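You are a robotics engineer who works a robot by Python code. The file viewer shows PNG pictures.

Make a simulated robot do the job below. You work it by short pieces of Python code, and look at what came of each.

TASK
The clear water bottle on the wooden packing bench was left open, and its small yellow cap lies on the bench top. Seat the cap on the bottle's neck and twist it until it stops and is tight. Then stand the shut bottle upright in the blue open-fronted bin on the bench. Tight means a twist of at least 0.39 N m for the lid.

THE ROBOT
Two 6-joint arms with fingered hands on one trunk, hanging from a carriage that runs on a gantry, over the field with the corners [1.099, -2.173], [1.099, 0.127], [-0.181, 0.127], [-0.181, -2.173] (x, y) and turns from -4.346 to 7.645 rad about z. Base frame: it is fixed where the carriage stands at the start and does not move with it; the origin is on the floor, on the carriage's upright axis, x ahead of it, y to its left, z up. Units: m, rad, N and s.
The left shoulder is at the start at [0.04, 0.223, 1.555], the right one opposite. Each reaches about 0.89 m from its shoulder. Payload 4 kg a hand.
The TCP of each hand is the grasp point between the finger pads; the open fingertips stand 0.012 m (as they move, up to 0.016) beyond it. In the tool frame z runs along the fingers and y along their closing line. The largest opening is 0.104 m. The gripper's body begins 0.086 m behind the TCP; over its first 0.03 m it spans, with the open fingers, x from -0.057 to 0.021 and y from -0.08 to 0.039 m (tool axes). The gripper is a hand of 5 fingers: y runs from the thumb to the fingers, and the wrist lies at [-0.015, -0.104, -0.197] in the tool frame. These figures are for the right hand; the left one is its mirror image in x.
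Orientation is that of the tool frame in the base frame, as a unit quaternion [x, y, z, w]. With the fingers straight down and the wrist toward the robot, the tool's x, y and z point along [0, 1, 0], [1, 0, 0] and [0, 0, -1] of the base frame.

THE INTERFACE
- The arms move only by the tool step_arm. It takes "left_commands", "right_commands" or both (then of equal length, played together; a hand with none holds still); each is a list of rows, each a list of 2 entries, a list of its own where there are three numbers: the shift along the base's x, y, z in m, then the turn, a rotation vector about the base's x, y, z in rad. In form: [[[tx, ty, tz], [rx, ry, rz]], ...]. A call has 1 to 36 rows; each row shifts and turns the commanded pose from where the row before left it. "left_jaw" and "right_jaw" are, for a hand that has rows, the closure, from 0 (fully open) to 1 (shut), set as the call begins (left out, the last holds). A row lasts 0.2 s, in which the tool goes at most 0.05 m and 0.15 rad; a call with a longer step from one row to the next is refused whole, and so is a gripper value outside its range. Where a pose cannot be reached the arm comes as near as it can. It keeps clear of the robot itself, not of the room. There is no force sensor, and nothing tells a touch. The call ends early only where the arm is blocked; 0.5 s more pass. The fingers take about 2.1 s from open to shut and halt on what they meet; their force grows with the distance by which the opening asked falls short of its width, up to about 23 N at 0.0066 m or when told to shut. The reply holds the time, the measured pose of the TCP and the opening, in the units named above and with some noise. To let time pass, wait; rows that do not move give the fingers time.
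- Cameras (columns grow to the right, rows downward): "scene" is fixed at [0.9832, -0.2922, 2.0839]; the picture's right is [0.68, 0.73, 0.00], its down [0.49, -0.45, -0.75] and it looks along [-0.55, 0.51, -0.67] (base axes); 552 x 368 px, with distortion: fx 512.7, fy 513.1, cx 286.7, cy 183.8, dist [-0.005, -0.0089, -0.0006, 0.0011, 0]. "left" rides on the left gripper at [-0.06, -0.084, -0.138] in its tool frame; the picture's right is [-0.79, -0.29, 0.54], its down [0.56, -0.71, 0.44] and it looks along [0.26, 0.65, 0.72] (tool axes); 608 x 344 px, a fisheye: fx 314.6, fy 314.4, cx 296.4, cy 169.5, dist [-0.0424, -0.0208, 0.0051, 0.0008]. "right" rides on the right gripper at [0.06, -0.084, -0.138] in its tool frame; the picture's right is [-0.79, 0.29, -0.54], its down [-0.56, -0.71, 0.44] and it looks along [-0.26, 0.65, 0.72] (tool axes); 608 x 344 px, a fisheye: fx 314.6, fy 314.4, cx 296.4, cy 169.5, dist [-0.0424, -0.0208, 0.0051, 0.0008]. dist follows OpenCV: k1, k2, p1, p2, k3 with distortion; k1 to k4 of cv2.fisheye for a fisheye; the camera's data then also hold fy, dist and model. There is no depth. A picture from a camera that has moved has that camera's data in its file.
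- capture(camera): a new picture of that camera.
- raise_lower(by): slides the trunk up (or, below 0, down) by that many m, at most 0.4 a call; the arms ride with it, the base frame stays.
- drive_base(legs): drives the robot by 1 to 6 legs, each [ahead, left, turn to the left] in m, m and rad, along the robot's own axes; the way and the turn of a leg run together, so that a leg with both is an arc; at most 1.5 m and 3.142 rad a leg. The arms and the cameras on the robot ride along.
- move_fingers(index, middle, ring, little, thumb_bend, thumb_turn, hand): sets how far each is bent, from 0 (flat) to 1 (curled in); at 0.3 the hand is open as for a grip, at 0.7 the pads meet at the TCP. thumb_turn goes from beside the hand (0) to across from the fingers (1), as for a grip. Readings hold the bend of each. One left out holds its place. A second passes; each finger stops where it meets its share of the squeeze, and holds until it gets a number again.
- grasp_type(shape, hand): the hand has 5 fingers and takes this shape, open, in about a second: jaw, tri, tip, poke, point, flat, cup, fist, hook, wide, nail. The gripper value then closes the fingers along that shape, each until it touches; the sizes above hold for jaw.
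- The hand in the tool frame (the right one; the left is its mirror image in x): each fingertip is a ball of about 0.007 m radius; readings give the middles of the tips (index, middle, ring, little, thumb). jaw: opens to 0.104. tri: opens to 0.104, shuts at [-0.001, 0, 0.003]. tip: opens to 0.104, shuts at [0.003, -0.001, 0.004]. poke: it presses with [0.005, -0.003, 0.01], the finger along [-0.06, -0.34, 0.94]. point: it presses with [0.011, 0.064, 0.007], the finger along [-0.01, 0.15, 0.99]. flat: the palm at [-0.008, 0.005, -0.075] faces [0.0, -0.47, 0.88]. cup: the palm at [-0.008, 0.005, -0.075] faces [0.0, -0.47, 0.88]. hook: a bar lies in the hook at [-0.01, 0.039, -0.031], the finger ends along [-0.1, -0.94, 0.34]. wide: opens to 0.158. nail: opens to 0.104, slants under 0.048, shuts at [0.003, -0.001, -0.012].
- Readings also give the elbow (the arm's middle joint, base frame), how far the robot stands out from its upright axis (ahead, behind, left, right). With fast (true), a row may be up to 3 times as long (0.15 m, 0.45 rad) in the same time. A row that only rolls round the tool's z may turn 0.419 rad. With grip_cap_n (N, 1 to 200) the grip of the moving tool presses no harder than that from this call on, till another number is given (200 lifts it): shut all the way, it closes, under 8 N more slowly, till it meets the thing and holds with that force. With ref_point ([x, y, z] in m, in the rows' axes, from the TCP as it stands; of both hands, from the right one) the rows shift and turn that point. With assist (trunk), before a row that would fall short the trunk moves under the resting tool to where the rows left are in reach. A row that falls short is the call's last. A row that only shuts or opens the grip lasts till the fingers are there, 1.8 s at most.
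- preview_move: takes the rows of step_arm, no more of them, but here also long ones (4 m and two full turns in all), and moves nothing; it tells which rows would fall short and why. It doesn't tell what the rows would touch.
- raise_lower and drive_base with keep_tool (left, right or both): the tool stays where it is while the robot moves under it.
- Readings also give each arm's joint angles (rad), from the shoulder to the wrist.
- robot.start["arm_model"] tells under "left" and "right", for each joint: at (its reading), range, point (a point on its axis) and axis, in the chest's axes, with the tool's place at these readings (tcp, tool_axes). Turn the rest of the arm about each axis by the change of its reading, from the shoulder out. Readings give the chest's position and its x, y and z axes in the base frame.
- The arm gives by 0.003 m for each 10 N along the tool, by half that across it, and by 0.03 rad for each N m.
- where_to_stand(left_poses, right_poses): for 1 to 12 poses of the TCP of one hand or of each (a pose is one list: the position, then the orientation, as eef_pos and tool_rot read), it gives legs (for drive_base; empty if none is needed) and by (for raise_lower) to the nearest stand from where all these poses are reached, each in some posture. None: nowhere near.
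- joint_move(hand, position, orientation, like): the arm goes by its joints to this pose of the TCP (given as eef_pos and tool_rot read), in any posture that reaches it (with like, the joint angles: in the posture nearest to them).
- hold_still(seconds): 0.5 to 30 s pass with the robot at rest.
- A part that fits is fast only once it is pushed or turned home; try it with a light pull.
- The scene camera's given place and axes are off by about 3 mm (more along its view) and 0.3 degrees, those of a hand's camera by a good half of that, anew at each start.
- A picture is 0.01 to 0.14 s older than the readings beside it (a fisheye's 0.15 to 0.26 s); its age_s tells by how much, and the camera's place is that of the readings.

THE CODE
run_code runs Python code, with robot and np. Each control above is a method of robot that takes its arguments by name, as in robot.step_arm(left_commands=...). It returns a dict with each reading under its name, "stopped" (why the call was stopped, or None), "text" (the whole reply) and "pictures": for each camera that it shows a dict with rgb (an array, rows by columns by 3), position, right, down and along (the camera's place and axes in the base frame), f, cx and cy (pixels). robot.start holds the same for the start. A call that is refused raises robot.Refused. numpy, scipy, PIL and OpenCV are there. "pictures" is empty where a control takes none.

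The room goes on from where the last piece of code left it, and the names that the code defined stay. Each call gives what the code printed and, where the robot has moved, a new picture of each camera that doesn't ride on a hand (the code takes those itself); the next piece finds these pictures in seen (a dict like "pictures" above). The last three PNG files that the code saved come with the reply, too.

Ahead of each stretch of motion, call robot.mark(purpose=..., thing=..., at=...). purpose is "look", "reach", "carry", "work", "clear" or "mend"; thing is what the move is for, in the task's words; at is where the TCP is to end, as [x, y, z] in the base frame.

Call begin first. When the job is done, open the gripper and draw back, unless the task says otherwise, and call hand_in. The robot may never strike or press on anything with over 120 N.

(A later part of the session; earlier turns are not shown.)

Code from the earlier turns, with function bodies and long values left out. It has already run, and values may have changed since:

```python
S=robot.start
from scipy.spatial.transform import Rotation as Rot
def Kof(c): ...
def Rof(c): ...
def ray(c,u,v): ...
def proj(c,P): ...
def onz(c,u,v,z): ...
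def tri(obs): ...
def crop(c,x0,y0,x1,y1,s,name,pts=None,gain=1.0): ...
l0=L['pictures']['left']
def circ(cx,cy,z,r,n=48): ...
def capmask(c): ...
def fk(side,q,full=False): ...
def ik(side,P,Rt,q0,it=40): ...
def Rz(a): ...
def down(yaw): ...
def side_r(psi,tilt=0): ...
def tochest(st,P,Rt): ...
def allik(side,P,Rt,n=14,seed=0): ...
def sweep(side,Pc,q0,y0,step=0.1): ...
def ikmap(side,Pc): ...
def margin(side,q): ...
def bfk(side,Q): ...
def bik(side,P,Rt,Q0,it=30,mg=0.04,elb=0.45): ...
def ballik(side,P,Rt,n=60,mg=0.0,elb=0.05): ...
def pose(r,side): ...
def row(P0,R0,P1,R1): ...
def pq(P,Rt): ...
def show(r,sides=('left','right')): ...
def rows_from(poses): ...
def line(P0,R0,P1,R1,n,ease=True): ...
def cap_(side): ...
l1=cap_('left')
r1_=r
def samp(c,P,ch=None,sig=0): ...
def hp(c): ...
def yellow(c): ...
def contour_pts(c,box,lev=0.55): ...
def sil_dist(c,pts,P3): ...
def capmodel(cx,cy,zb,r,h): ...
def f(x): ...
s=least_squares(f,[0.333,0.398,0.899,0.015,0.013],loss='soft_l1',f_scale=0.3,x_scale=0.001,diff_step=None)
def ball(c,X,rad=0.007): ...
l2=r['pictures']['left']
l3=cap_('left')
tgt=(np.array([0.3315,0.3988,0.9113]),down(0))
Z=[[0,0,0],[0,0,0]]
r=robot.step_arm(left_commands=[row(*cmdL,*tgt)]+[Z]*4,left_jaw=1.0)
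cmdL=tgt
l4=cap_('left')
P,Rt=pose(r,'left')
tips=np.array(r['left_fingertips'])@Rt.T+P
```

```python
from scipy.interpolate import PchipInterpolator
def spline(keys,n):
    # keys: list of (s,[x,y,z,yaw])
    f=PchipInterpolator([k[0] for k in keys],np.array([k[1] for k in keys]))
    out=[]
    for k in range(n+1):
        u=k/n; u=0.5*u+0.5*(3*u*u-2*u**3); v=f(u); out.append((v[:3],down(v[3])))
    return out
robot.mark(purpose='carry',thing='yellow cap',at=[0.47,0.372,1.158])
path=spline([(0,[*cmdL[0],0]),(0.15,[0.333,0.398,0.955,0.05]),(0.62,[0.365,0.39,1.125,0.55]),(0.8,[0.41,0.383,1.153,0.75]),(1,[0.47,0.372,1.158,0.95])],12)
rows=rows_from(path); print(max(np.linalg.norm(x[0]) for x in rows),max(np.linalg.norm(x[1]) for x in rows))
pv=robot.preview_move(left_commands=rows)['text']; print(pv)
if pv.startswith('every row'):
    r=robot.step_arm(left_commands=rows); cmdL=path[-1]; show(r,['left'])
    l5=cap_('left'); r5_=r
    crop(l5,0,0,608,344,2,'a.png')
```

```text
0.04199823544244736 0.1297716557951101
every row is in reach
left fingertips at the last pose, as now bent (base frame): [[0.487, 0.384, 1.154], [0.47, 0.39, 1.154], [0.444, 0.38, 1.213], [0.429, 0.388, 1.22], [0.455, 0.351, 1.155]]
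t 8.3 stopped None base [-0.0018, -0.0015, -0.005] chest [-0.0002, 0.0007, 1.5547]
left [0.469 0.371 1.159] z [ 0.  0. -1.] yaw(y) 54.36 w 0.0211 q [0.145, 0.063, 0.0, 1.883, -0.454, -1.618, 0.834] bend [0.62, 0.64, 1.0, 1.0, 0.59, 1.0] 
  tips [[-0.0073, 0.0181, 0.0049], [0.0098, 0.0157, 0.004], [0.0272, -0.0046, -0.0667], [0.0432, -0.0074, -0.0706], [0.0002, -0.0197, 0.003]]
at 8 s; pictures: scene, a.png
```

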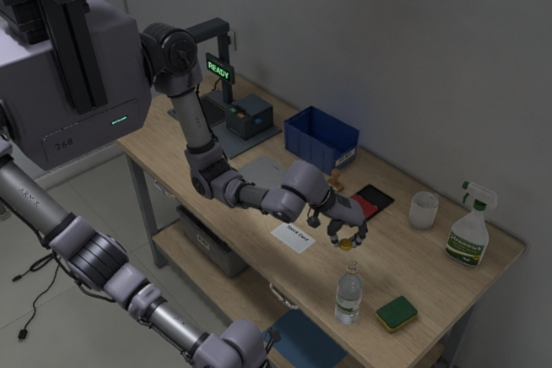

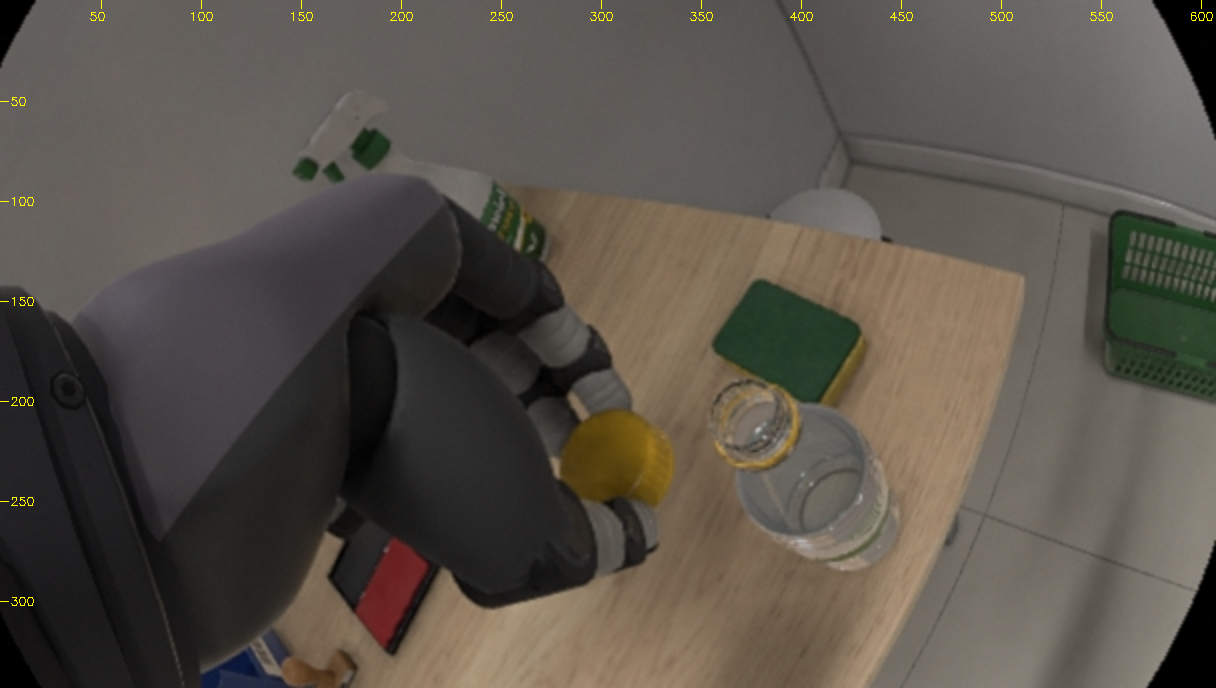

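```python
P,Rt=pose(r5_,'left'); tips=np.array(r5_['left_fingertips'])@Rt.T+P
crop(l5,255,170,350,290,9,'a.png',np.vstack([ball(l5,tips[i]) for i in (0,1,4)]),gain=1.4)
crop(l5,340,175,460,295,9,'b.png',gain=1.2)
sc1=seen['scene']
crop(sc1,325,225,375,330,10,'c.png',gain=1.5)
print(tri([(sc1,351.7,268.3),(l5,377,212)]),tri([(sc1,352,265),(l5,372,208)]))
```

```text
(array([0.507, 0.368, 1.094]), [0.0005082509546893206, 0.000508250954689467]) (array([0.507, 0.368, 1.106]), [6.342909370946238e-05, 6.342909370922371e-05])
at 8 s; pictures: a.png, b.png, c.png
```

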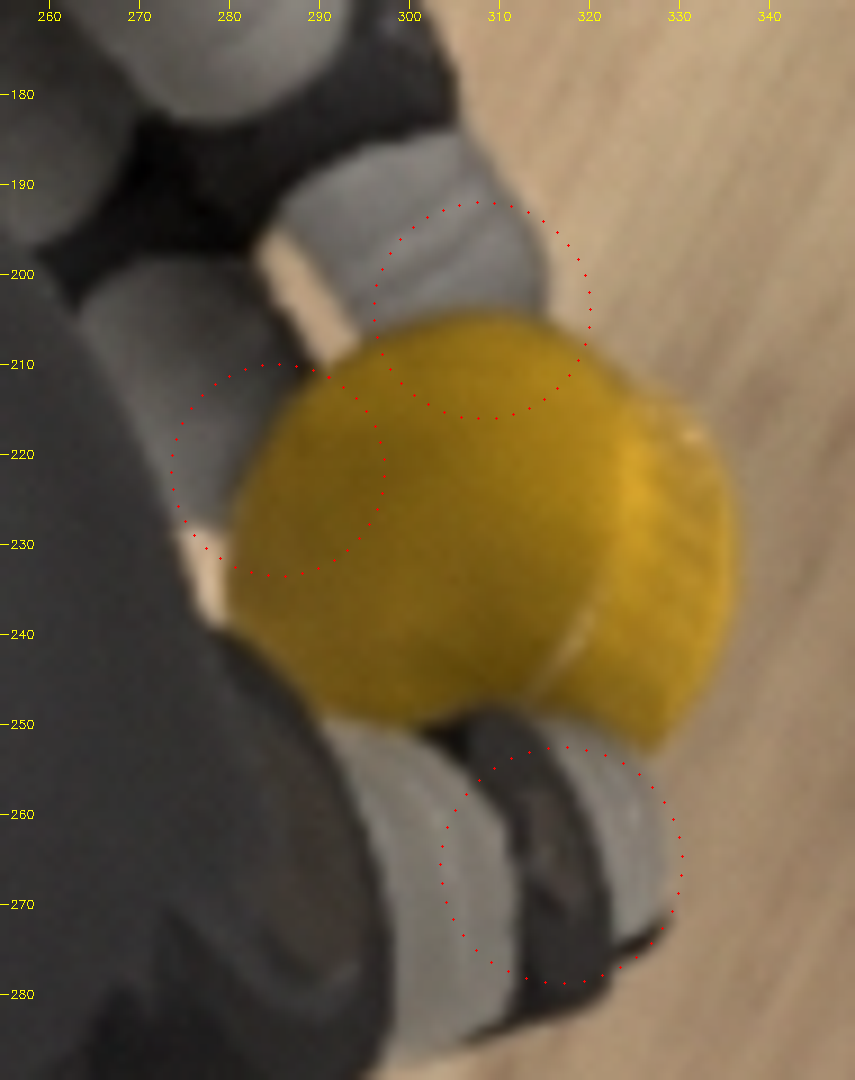

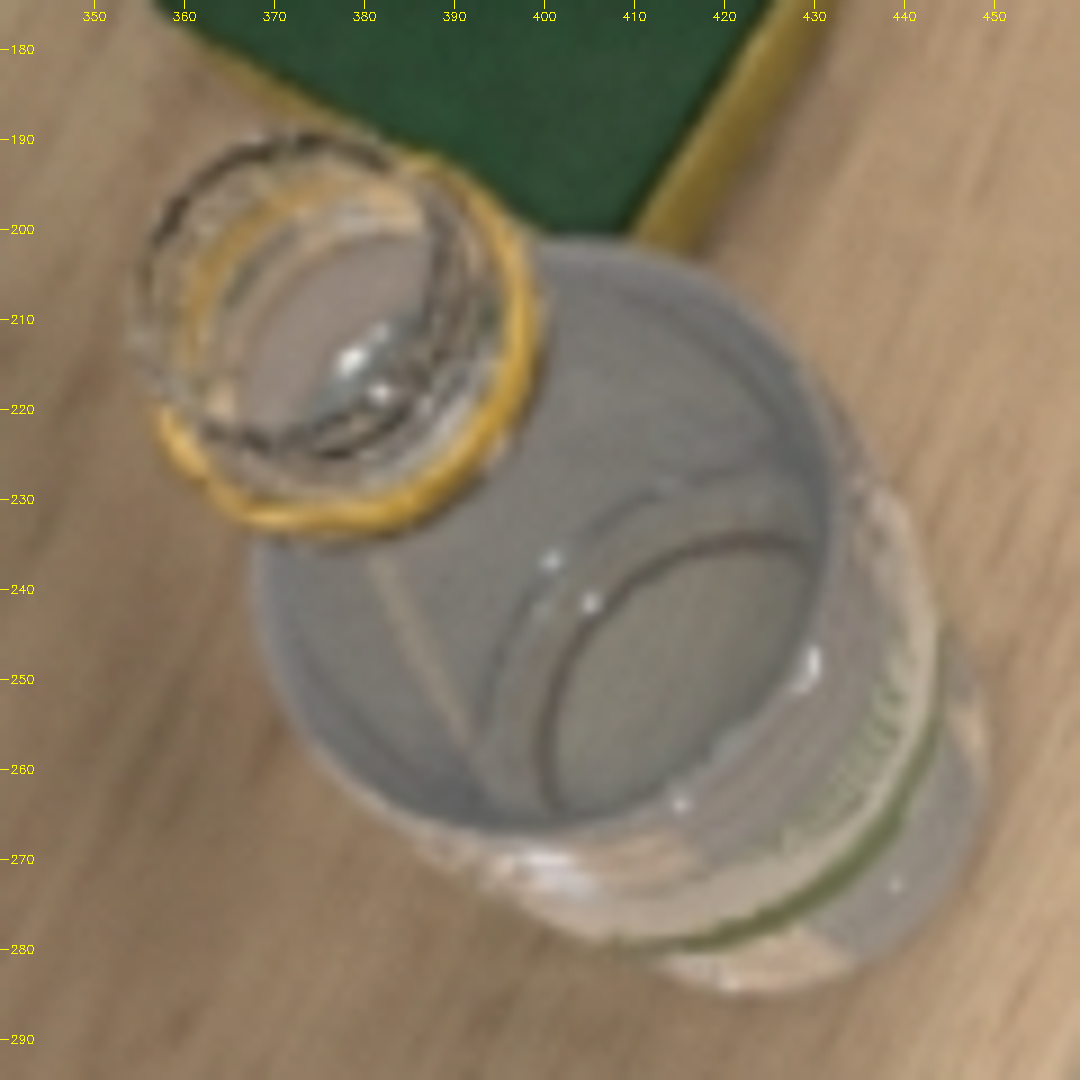

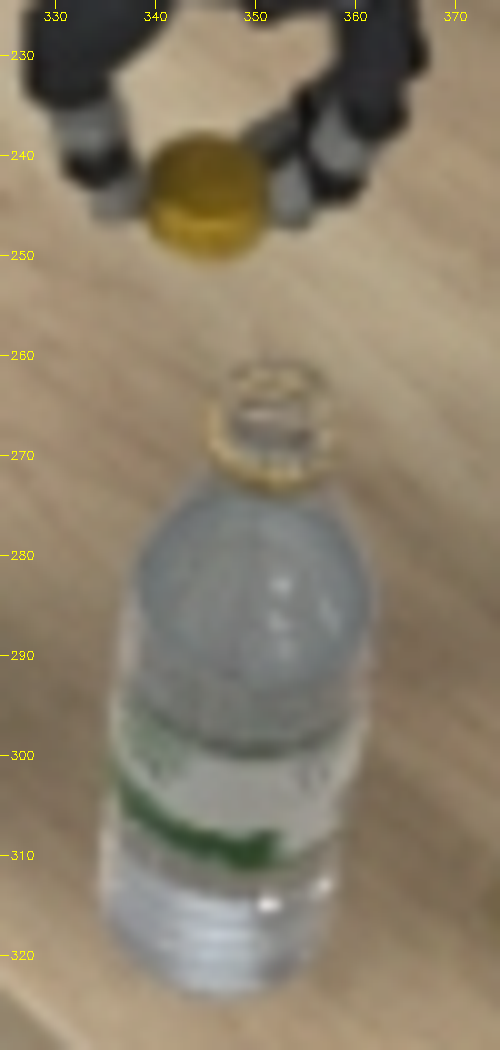

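```python
B=np.array([0.507,0.367]); H=np.radians(18); ZT=1.348
base=B-(Rz(H)@[0.652,0.183,0])[:2]; print(base)
Pr=np.array([0.63,0.0,-0.35]); Rr=side_r(np.radians(97))
sols=ballik('right',Pr,Rr); print(sols)
qt=[q for q in sols if q[5]<0][0]
q0=np.array(r5_['right_joint angles'])
for u in np.linspace(0,1,7):
    Pq,Rq=fk('right',q0+(qt-q0)*u); print(Pq+[0,0,1.555],Rq[:,2])
# approach path
q=qt
for u in np.linspace(0,1,7):
    q,ok=ik('right',Pr+u*(np.array([0.652,0.183,-0.35])-Pr),side_r(np.radians(97-6*u)),q); print(ok,q)
# left under keep_tool
q=np.array(r5_['left_joint angles'])
for st in [(base[0]*u,base[1]*u,H*u,1.555) for u in (0.5,1)]+[(*base,H,z) for z in (1.5,1.45,1.4,ZT)]:
    q,ok=ik('left',*tochest(st,*cmdL),q); print(ok,q)
for z in (1.14,1.108):
  for yw in (70,80,90):
    q,ok=ik('left',*tochest((*base,H,ZT),[*B,z],down(H+np.radians(yw))),q); print(z,yw,ok,q)
```

```text
[-0.057 -0.009]
[array([ 0.525, -0.03 ,  0.   ,  1.078,  1.525, -1.033,  0.038]), array([ 0.583, -0.046,  0.   ,  0.579, -1.366,  1.056,  2.668])]
[0.622 0.026 0.981] [ 0.001  0.    -1.   ]
[0.695 0.001 1.028] [ 0.361  0.177 -0.915]
[ 0.738 -0.009  1.092] [ 0.615  0.394 -0.683]
[ 0.744 -0.004  1.153] [ 0.654  0.643 -0.399]
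[0.72  0.005 1.194] [ 0.475  0.862 -0.177]
[0.678 0.009 1.211] [ 0.173  0.983 -0.055]
[0.63  0.    1.205] [-0.122  0.993 -0.   ]
True [ 0.525 -0.03   0.     1.078  1.525 -1.033  0.038]
True [ 0.531 -0.091  0.     1.063  1.476 -0.986  0.03 ]
True [ 0.543 -0.15   0.     1.032  1.436 -0.936  0.012]
True [ 0.563 -0.205  0.     0.985  1.409 -0.882 -0.017]
True [ 0.593 -0.255  0.     0.916  1.401 -0.824 -0.061]
True [ 0.638 -0.299  0.     0.819  1.425 -0.761 -0.129]
True [ 0.713 -0.332  0.     0.664  1.513 -0.695 -0.252]
True [ 0.332 -0.139  0.     1.622 -0.584 -1.474  0.719]
True [ 0.495 -0.297  0.     1.325 -0.685 -1.332  0.706]
True [ 0.553 -0.318  0.     1.416 -0.689 -1.458  0.628]
True [ 0.624 -0.333  0.     1.472 -0.697 -1.568  0.568]
True [ 0.709 -0.341  0.     1.503 -0.706 -1.673  0.518]
True [ 0.812 -0.343  0.     1.511 -0.712 -1.775  0.475]
1.14 70 True [ 0.983 -0.355  0.     1.02  -0.883 -1.845  1.18 ]
1.14 80 True [ 1.042 -0.347  0.     0.896 -0.877 -1.911  1.373]
1.14 90 True [ 1.114 -0.336  0.     0.755 -0.84  -1.975  1.576]
1.108 70 True [ 0.931 -0.353  0.     1.01  -0.882 -1.794  1.216]
1.108 80 True [ 0.993 -0.345  0.     0.886 -0.875 -1.864  1.41 ]
1.108 90 True [ 1.066 -0.335  0.     0.743 -0.836 -1.928  1.612]
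at 8 s; pictures: none, as the robot has not moved
```

```python
robot.mark(purpose='reach',thing='water bottle',at=[0.507,0.367,0.998])
r=robot.joint_move(hand='right',position=[0.63,0.0,1.205],orientation=list(map(float,Rot.from_matrix(Rr).as_quat())),like=list(map(float,qt))); show(r,['right'])
if r['stopped'] is None:
    # arc leg: chord = Rz(H/2)*leg (about)
    leg=Rz(-H/2)@np.array([base[0],base[1],0])
    r=robot.drive_base(legs=[[float(leg[0]),float(leg[1]),float(H)]],keep_tool='left'); show(r); print(r['chest axes'])
```

```text
t 12.0 stopped None base [-0.0018, -0.0015, -0.005] chest [0.0, 0.0007, 1.5543]
right [0.63  0.    1.206] z [-0.12   0.993  0.004] yaw(y) 6.88 w 0.1036 q [0.522, -0.03, 0.0, 1.084, 1.527, -1.031, 0.042] bend [0.3, 0.3, 0.3, 0.3, 0.3, 0.98] 
  tips [[0.0114, 0.0585, 0.0034], [-0.0111, 0.0587, 0.0035], [-0.0311, 0.059, 0.0005], [-0.0553, 0.0557, -0.0182], [0.0003, -0.0586, 0.0016]]
t 14.3 stopped None base [-0.0394, -0.0045, 0.214] chest [-0.038, -0.0039, 1.5547]
left [0.468 0.372 1.158] z [ 0.003  0.001 -1.   ] yaw(y) 54.62 w 0.0207 q [0.391, -0.206, 0.0, 1.527, -0.632, -1.424, 0.702] bend [0.62, 0.64, 1.0, 1.0, 0.59, 1.0] 
  tips [[-0.0073, 0.0181, 0.0049], [0.0098, 0.0157, 0.004], [0.0272, -0.0046, -0.0667], [0.0432, -0.0074, -0.0706], [-0.0011, -0.0206, 0.0033]]
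right [0.577 0.13  1.205] z [-0.329  0.944  0.005] yaw(y) 19.18 w 0.1036 q [0.522, -0.03, 0.0, 1.084, 1.527, -1.031, 0.042] bend [0.3, 0.3, 0.3, 0.3, 0.3, 0.98] 
  tips [[0.0114, 0.0585, 0.0034], [-0.0111, 0.0587, 0.0035], [-0.0311, 0.059, 0.0005], [-0.0553, 0.0557, -0.0182], [0.0003, -0.0586, 0.0016]]
[[0.9771, 0.2126, 0.0], [-0.2126, 0.9771, 0.0001], [0.0, -0.0001, 1.0]]
at 14 s; pictures: scene
```

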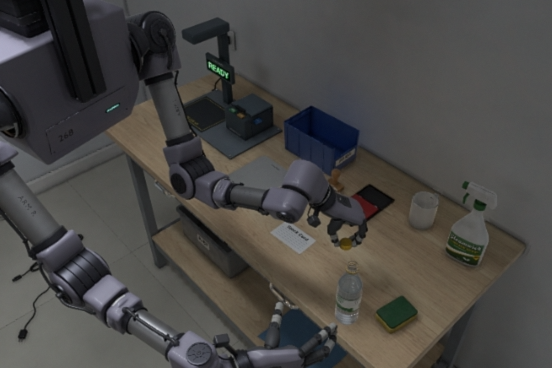

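```python
print(r['text']); print(leg)
```

```text
t: 14.3
left_eef_pos: [0.4682, 0.3722, 1.1579]
left_tool_rot: [0.304, 0.953, 0.001, 0.001]
left_gripper_width: 0.0207
left_shape: tri
left_bend: [0.62, 0.64, 1.0, 1.0, 0.59, 1.0]
left_fingertips: [[-0.0073, 0.0181, 0.0049], [0.0098, 0.0157, 0.004], [0.0272, -0.0046, -0.0667], [0.0432, -0.0074, -0.0706], [-0.0011, -0.0206, 0.0033]]
left_joint angles: [0.391, -0.206, 0.0, 1.527, -0.632, -1.424, 0.702]
left_elbow: [0.1207, 0.1864, 1.2548]
right_eef_pos: [0.5773, 0.1303, 1.2048]
right_tool_rot: [-0.408, -0.575, -0.411, 0.577]
right_gripper_width: 0.1036
right_shape: jaw
right_bend: [0.3, 0.3, 0.3, 0.3, 0.3, 0.98]
right_fingertips: [[0.0114, 0.0585, 0.0034], [-0.0111, 0.0587, 0.0035], [-0.0311, 0.059, 0.0005], [-0.0553, 0.0557, -0.0182], [0.0003, -0.0586, 0.0016]]
right_joint angles: [0.522, -0.03, 0.0, 1.084, 1.527, -1.031, 0.042]
right_elbow: [0.24, -0.158, 1.2718]
trunk travel left (down, up): [-0.727, 0.073]
robot x, y, heading: [-0.0394, -0.0045, 0.214]
stands out: [0.71, 0.094, 0.322, 0.28]
chest position: [-0.038, -0.0039, 1.5547]
chest axes: [[0.9771, 0.2126, 0.0], [-0.2126, 0.9771, 0.0001], [0.0, -0.0001, 1.0]]
cut short: leg 1
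[-0.057  0.     0.   ]
at 14 s; pictures: none, as the robot has not moved
```

```python
def stand(r): 
    c=r['chest position']; a=r['chest axes'][0]; return (c[0],c[1],np.arctan2(a[1],a[0]),c[2])
st=stand(r); q=np.array(r['left_joint angles']); PL=pose(r,'left')
for z in (1.555,1.5,1.45,1.4,ZT):
    q,ok=ik('left',*tochest((*st[:3],z),*PL),q); print(z,ok,q)
# is the cut-off pose refused by the arm itself?
for z in (1.555,1.348):
    Pc_,Rc_=tochest((*base,H,z),*PL); Pw=Rz(st[2])@Pc_+[st[0],st[1],st[3]]; Rw=Rz(st[2])@Rc_
    print(z,robot.preview_move(left_commands=[row(*PL,Pw,Rw)])['text'][:300])
```

```text
1.555 True [ 0.384 -0.207  0.     1.53  -0.631 -1.422  0.705]
1.5 True [ 0.452 -0.223  0.     1.617 -0.641 -1.554  0.625]
1.45 True [ 0.532 -0.234  0.     1.671 -0.656 -1.669  0.559]
1.4 True [ 0.627 -0.24   0.     1.701 -0.673 -1.778  0.5  ]
1.348 True [ 0.738 -0.24   0.     1.707 -0.69  -1.884  0.447]
1.555 left hand would fall short: row 1 (row 1: the arm would meet the robot's body; short by 0.053 m and 0.07 rad; another posture of the arm reaches the last pose; with assist the robot looks for a place from which the rows are in reach)
left fingertips at the last pose, as now bent (base frame): [[0.54
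1.348 every row is in reach
left fingertips at the last pose, as now bent (base frame): [[0.54, 0.332, 1.362], [0.526, 0.342, 1.363], [0.5, 0.338, 1.432], [0.486, 0.346, 1.437], [0.511, 0.308, 1.363]]
at 14 s; pictures: scene
```

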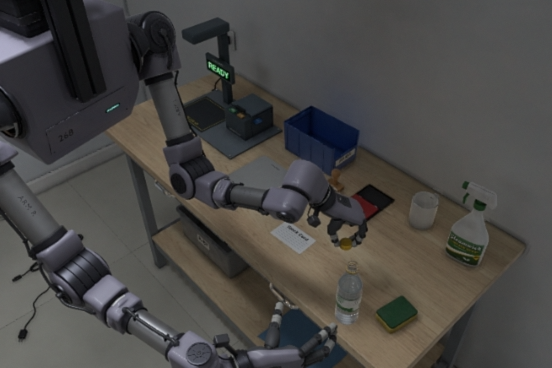

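```python
r=robot.raise_lower(by=-0.207,keep_tool='left'); show(r); print(r['text'].split('chest axes')[1])
st=stand(r)
if abs(st[3]-ZT)<0.01:
    dh=H-st[2]; leg=Rz(-st[2]-dh/2)@np.array([base[0]-st[0],base[1]-st[1],0]); print(leg,dh)
    r=robot.drive_base(legs=[[float(leg[0]),float(leg[1]),float(dh)]],keep_tool='left'); show(r); print(r['text'].split('chest axes')[1])
    st=stand(r); print(st,tochest(st,[*B,1.108],np.eye(3))[0])
rr1=cap_('right'); l6=cap_('left'); r6_=r
crop(rr1,0,0,608,344,2,'a.png',gain=1.4); crop(l6,0,0,608,344,2,'b.png')
```

```text
t 17.9 stopped None base [-0.0394, -0.0045, 0.214] chest [-0.0381, -0.0034, 1.3498]
left [0.469 0.373 1.16 ] z [ 0.003  0.001 -1.   ] yaw(y) 54.62 w 0.0204 q [0.742, -0.239, 0.0, 1.703, -0.689, -1.883, 0.447] bend [0.62, 0.64, 1.0, 1.0, 0.59, 1.0] 
  tips [[-0.0073, 0.0181, 0.0049], [0.0098, 0.0157, 0.004], [0.0272, -0.0046, -0.0667], [0.0432, -0.0074, -0.0706], [-0.0001, -0.0212, 0.0032]]
right [0.577 0.13  1.   ] z [-0.329  0.944  0.005] yaw(y) 19.18 w 0.1036 q [0.524, -0.03, 0.0, 1.079, 1.531, -1.031, 0.035] bend [0.3, 0.3, 0.3, 0.3, 0.3, 0.98] 
  tips [[0.0114, 0.0585, 0.0034], [-0.0111, 0.0587, 0.0035], [-0.0311, 0.059, 0.0005], [-0.0553, 0.0557, -0.0182], [0.0003, -0.0586, 0.0016]]
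: [[0.9772, 0.2125, 0.0001], [-0.2125, 0.9772, 0.0], [-0.0001, 0.0, 1.0]]
[-0.019 -0.     0.   ] 0.10003485532624273
t 19.4 stopped None base [-0.0549, -0.0133, 0.314] chest [-0.0561, -0.0088, 1.3497]
left [0.469 0.373 1.16 ] z [ 0.006  0.    -1.   ] yaw(y) 54.62 w 0.0206 q [0.81, -0.344, 0.0, 1.517, -0.714, -1.773, 0.476] bend [0.62, 0.64, 1.0, 1.0, 0.59, 1.0] 
  tips [[-0.0073, 0.0181, 0.0049], [0.0098, 0.0157, 0.004], [0.0272, -0.0046, -0.0667], [0.0432, -0.0074, -0.0706], [-0.0001, -0.0212, 0.0032]]
right [0.543 0.187 0.999] z [-0.421  0.907  0.003] yaw(y) 24.89 w 0.1036 q [0.524, -0.03, 0.0, 1.077, 1.532, -1.031, 0.033] bend [0.3, 0.3, 0.3, 0.3, 0.3, 0.98] 
  tips [[0.0114, 0.0585, 0.0034], [-0.0111, 0.0587, 0.0035], [-0.0311, 0.059, 0.0005], [-0.0553, 0.0557, -0.0182], [0.0003, -0.0586, 0.0016]]
: [[0.9509, 0.3094, 0.0], [-0.3094, 0.9509, -0.0001], [0.0, 0.0001, 1.0]]
(-0.0561, -0.0088, np.float64(0.3145719041118706), 1.3497) [ 0.652  0.183 -0.242]
at 19 s; pictures: scene, a.png, b.png
```

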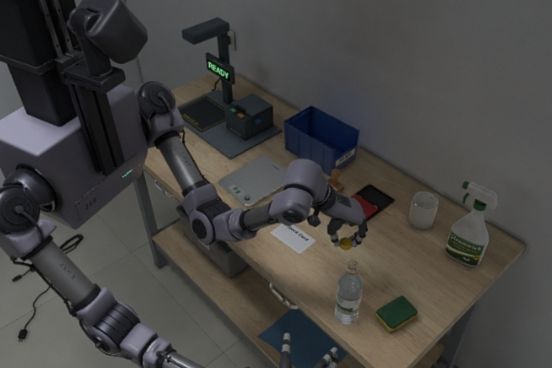

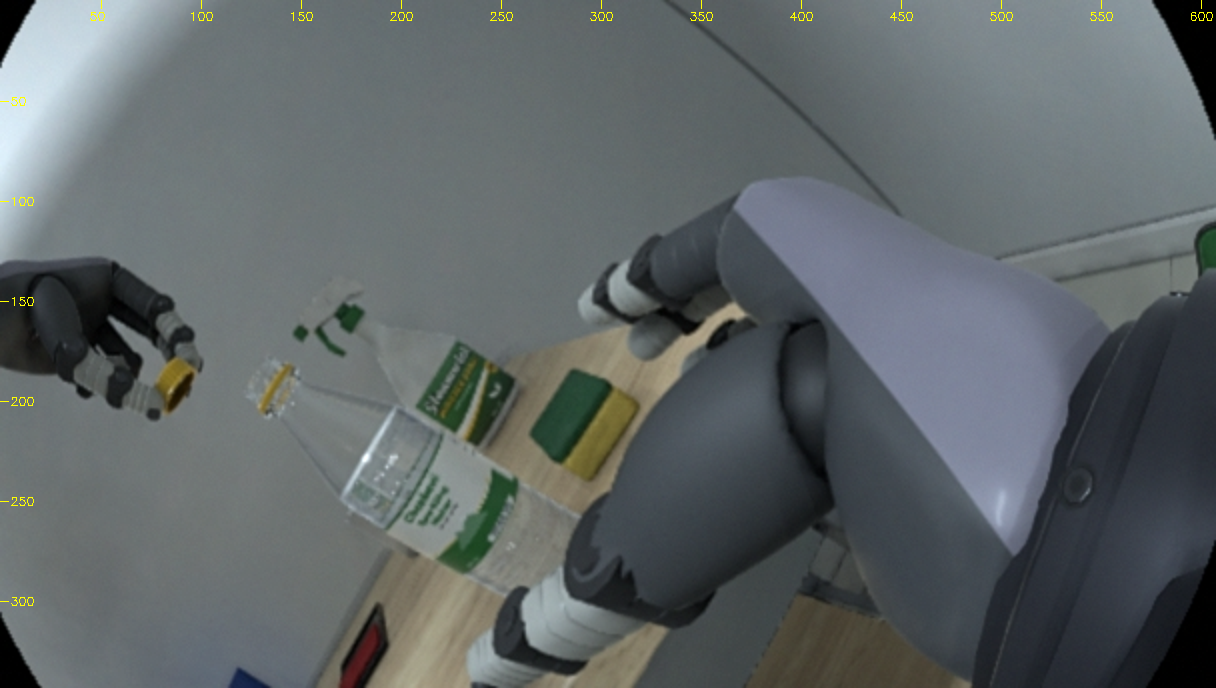

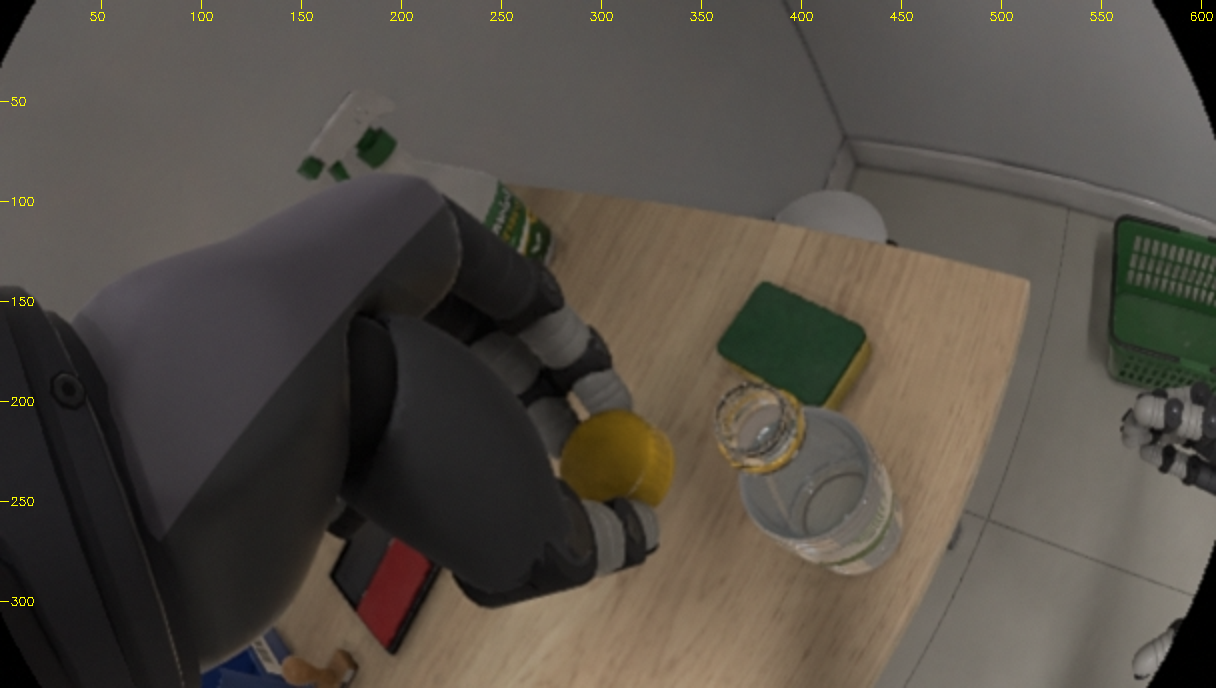

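```python
def bottle(bx,by,R=0.031):
    return np.vstack([circ(bx,by,0.905,R),circ(bx,by,0.96,R),circ(bx,by,1.01,R),circ(bx,by,1.035,R),circ(bx,by,1.094,0.0155),circ(bx,by,1.106,0.0125)])
crop(rr1,60,160,300,310,5,'a.png',proj(rr1,bottle(*B)),gain=1.4)
crop(l6,340,175,460,295,8,'b.png',proj(l6,bottle(*B)),gain=1.2)
crop(rr1,65,165,160,220,12,'c.png',gain=1.5)
print(tri([(rr1,137.7,194.7),(l5,377,212),(sc1,351.7,268.3)]))
```

```text
(array([0.507, 0.365, 1.1  ]), [0.001995756863358379, 0.0009217043134285054, 0.0026498537626651673])
at 19 s; pictures: a.png, b.png, c.png
```

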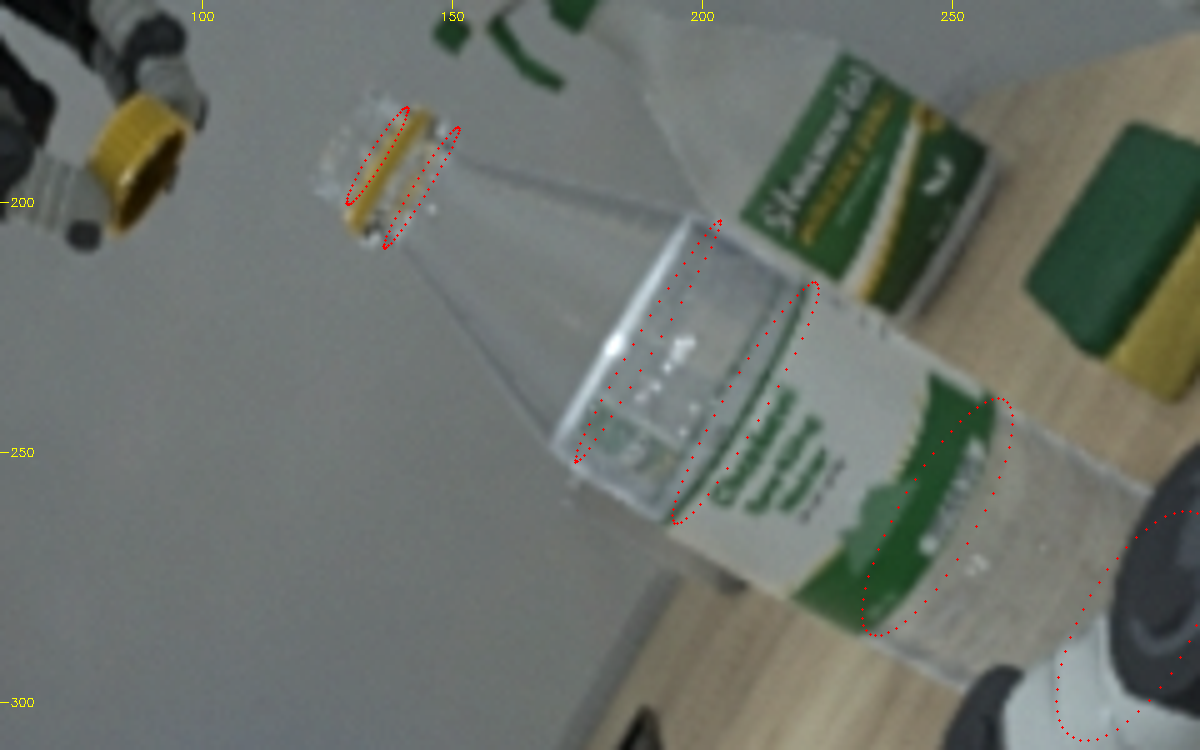

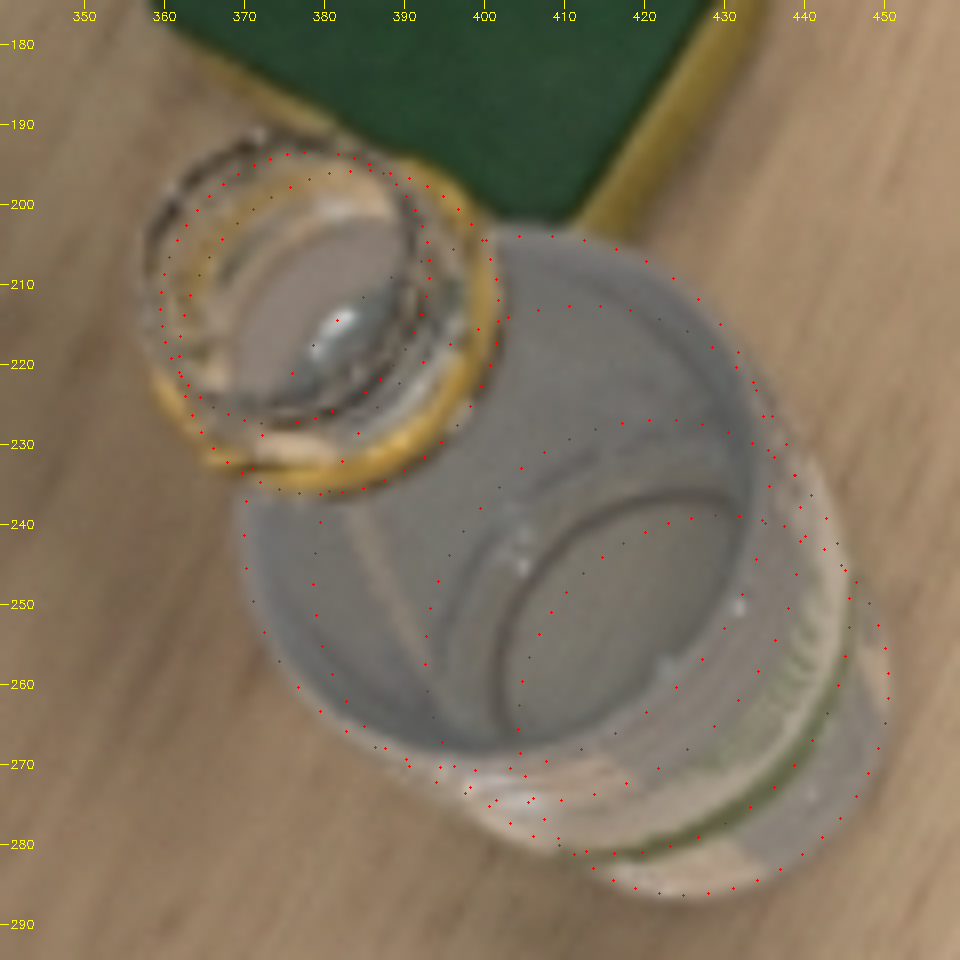

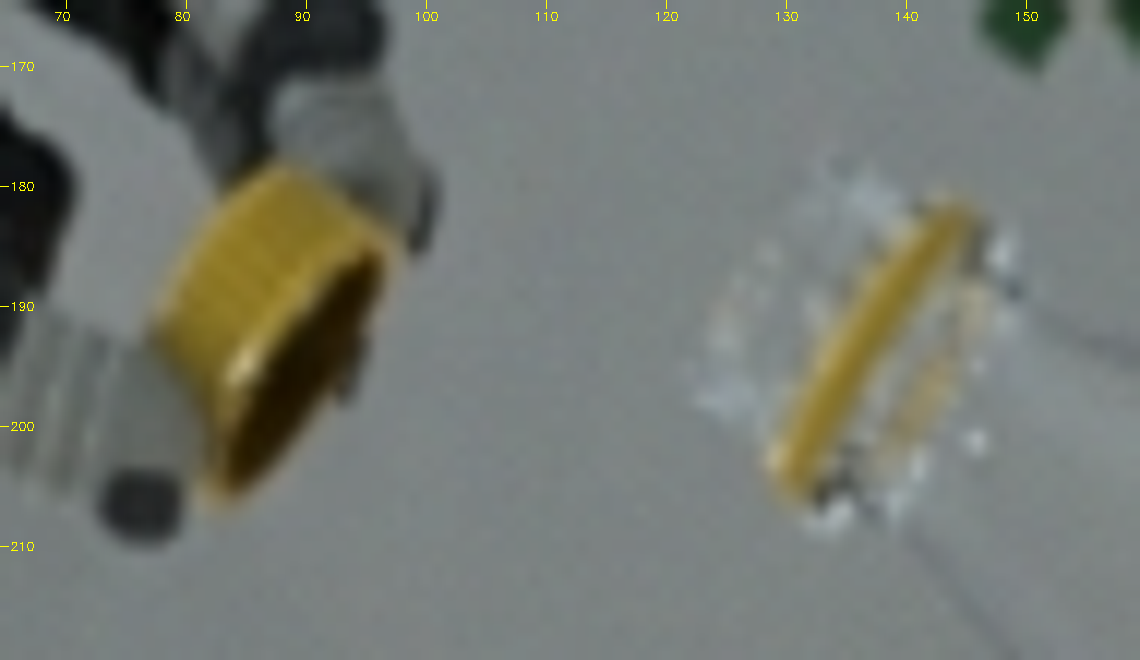

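```python
B=np.array([0.507,0.3655])
P0,R0=pose(r,'right')
psi1=np.radians(109); zd=np.array([np.cos(psi1),np.sin(psi1),0])
P1=np.array([*B,0.997])-0.001*zd
psi0=np.arctan2(R0[1,2],R0[0,2])
path=[]
n=8
for k in range(n+1):
    u=k/n; u=0.4*u+0.6*(3*u*u-2*u**3)
    c1=P0+0.06*np.array([0,1,0]); c2=P1-0.09*zd
    Pk=(1-u)**3*P0+3*u*(1-u)**2*c1+3*u*u*(1-u)*c2+u**3*P1
    path.append((Pk,side_r(psi0+(psi1-psi0)*min(1,u*1.3))))
path[0]=(P0,R0)
rows=rows_from(path); pv=robot.preview_move(right_commands=rows)['text']; print(pv)
if pv.startswith('every row'):
    robot.mark(purpose='reach',thing='water bottle',at=list(map(float,P1)))
    r=robot.step_arm(right_commands=rows,right_jaw=0.1); cmdR=path[-1]; show(r)
    rr2=cap_('right'); l7=cap_('left'); r7_=r
    P,Rt=pose(r,'right'); tips=np.array(r['right_fingertips'])@Rt.T+P
    crop(rr2,0,0,608,344,2,'a.png',proj(rr2,bottle(*B)),gain=1.4); crop(l7,320,140,540,344,5,'b.png',np.vstack([ball(l7,t_) for t_ in tips]+[proj(l7,bottle(*B))]))
```

```text
every row is in reach
right fingertips at the last pose, as now bent (base frame): [[0.56, 0.386, 1.008], [0.561, 0.387, 0.987], [0.562, 0.384, 0.966], [0.564, 0.365, 0.942], [0.45, 0.347, 0.997]]
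t 21.7 stopped None base [-0.055, -0.0133, 0.314] chest [-0.0561, -0.0087, 1.3497]
left [0.469 0.373 1.16 ] z [ 0.006  0.    -1.   ] yaw(y) 54.62 w 0.0206 q [0.808, -0.344, 0.0, 1.517, -0.714, -1.772, 0.476] bend [0.62, 0.64, 1.0, 1.0, 0.59, 1.0] 
  tips [[-0.0073, 0.0181, 0.0049], [0.0098, 0.0157, 0.004], [0.0272, -0.0046, -0.0667], [0.0432, -0.0074, -0.0706], [0.0006, -0.0202, 0.003]]
right [0.506 0.365 0.997] z [-0.323  0.946 -0.   ] yaw(y) 18.87 w 0.0949 q [0.709, -0.328, 0.0, 0.663, 1.525, -0.7, -0.264] bend [0.34, 0.34, 0.34, 0.37, 0.33, 0.98] 
  tips [[0.0097, 0.0524, 0.0034], [-0.0092, 0.054, 0.004], [-0.0309, 0.0539, -0.0001], [-0.0538, 0.0493, -0.0151], [-0.0005, -0.0541, 0.0028]]
at 22 s; pictures: scene, a.png, b.png
```

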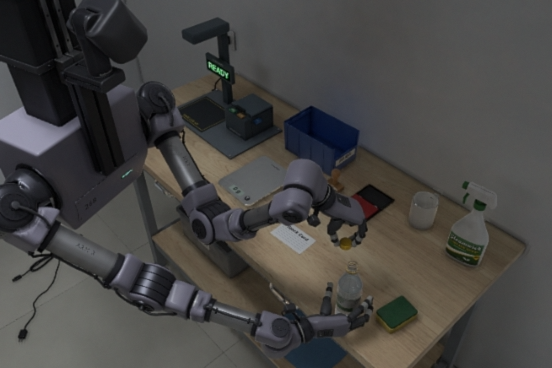

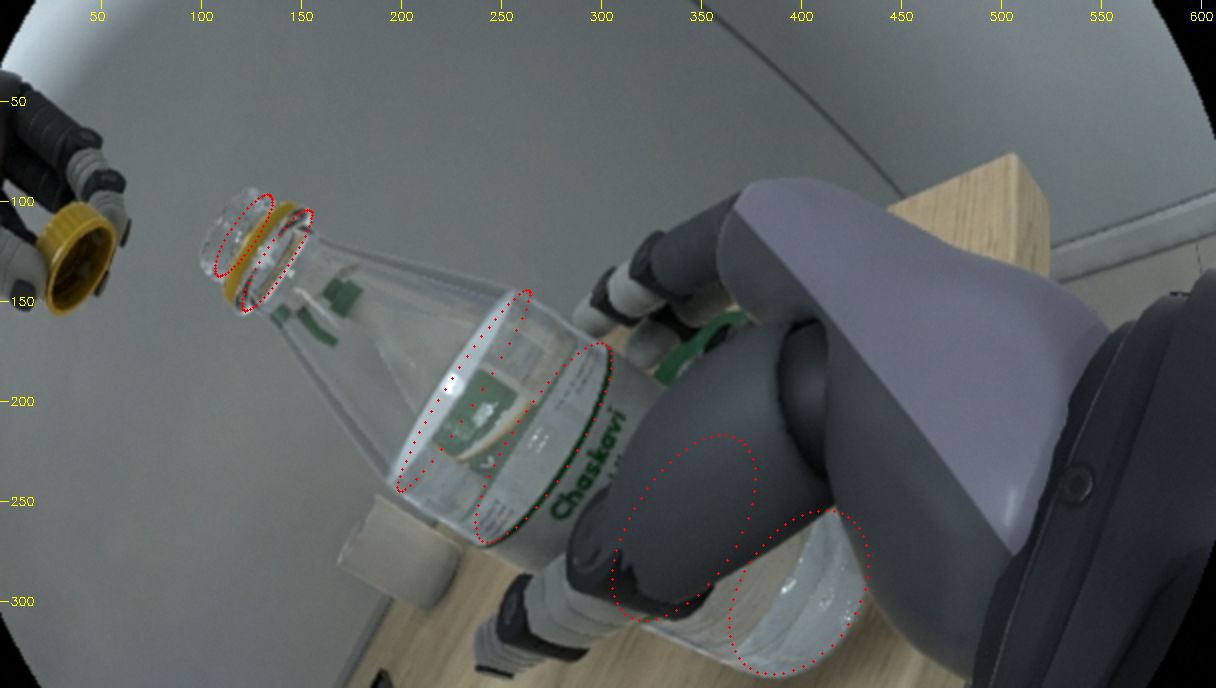

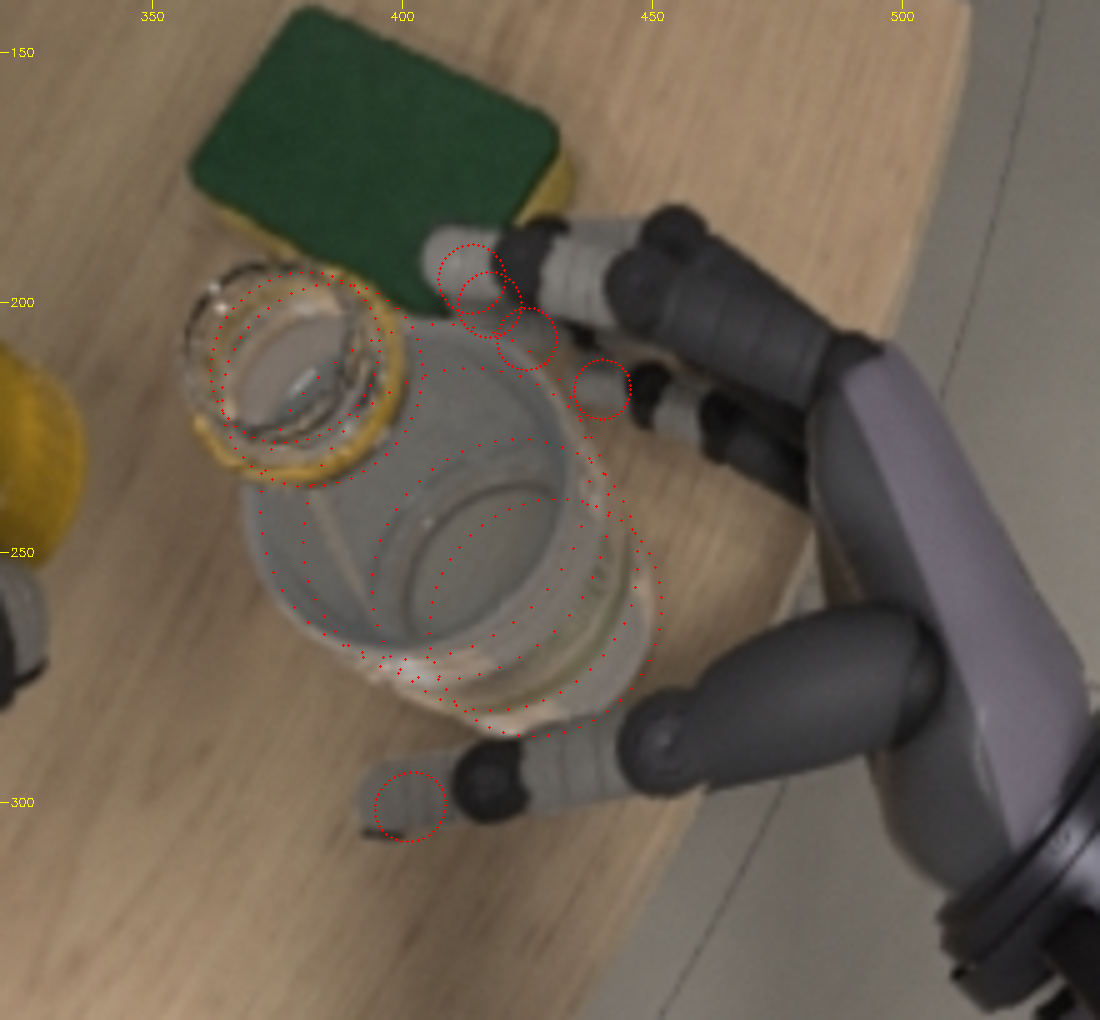

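```python
robot.mark(purpose='work',thing='water bottle',at=list(map(float,cmdR[0])))
r=robot.step_arm(right_commands=[Z],right_jaw=1.0,grip_cap_n=8); show(r,['right'])
r=robot.step_arm(right_commands=[Z]*3,right_jaw=1.0,grip_cap_n=200); show(r)
rr3=cap_('right'); l8=cap_('left'); r8_=r
P,Rt=pose(r,'right'); tips=np.array(r['right_fingertips'])@Rt.T+P
crop(rr3,0,0,608,344,2,'a.png',proj(rr3,bottle(*B)),gain=1.4); crop(l8,320,140,540,344,5,'b.png',np.vstack([ball(l8,t_) for t_ in tips]+[proj(l8,bottle(*B))]))
crop(rr3,0,75,170,175,7,'c.png',gain=1.5)
```

```text
t 23.8 stopped None base [-0.0549, -0.0133, 0.314] chest [-0.0561, -0.0086, 1.3497]
right [0.506 0.365 0.997] z [-0.323  0.946 -0.   ] yaw(y) 18.87 w 0.0577 q [0.709, -0.326, 0.0, 0.663, 1.525, -0.7, -0.265] bend [0.5, 0.49, 0.49, 0.51, 0.46, 0.99] 
  tips [[0.0087, 0.0333, 0.0038], [-0.0103, 0.0333, 0.0042], [-0.03, 0.0341, 0.0002], [-0.0501, 0.0323, -0.0118], [0.0004, -0.0405, 0.0028]]
t 24.6 stopped None base [-0.0549, -0.0133, 0.314] chest [-0.0561, -0.0085, 1.3497]
left [0.469 0.373 1.16 ] z [ 0.006  0.    -1.   ] yaw(y) 54.62 w 0.02 q [0.808, -0.344, 0.0, 1.517, -0.714, -1.773, 0.476] bend [0.63, 0.64, 1.0, 1.0, 0.6, 1.0] 
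  tips [[-0.0069, 0.017, 0.0035], [0.0096, 0.0138, 0.0025], [0.0272, -0.0046, -0.0667], [0.0432, -0.0074, -0.0706], [0.0008, -0.021, 0.0041]]
right [0.506 0.365 0.997] z [-0.323  0.946 -0.   ] yaw(y) 18.87 w 0.0508 q [0.709, -0.328, 0.0, 0.663, 1.525, -0.7, -0.265] bend [0.51, 0.51, 0.51, 0.52, 0.49, 1.0] 
  tips [[0.0079, 0.0304, 0.0041], [-0.01, 0.0325, 0.0034], [-0.0296, 0.0322, -0.0003], [-0.05, 0.031, -0.0116], [-0.0001, -0.0375, 0.0029]]
at 25 s; pictures: scene, a.png, b.png, c.png
```

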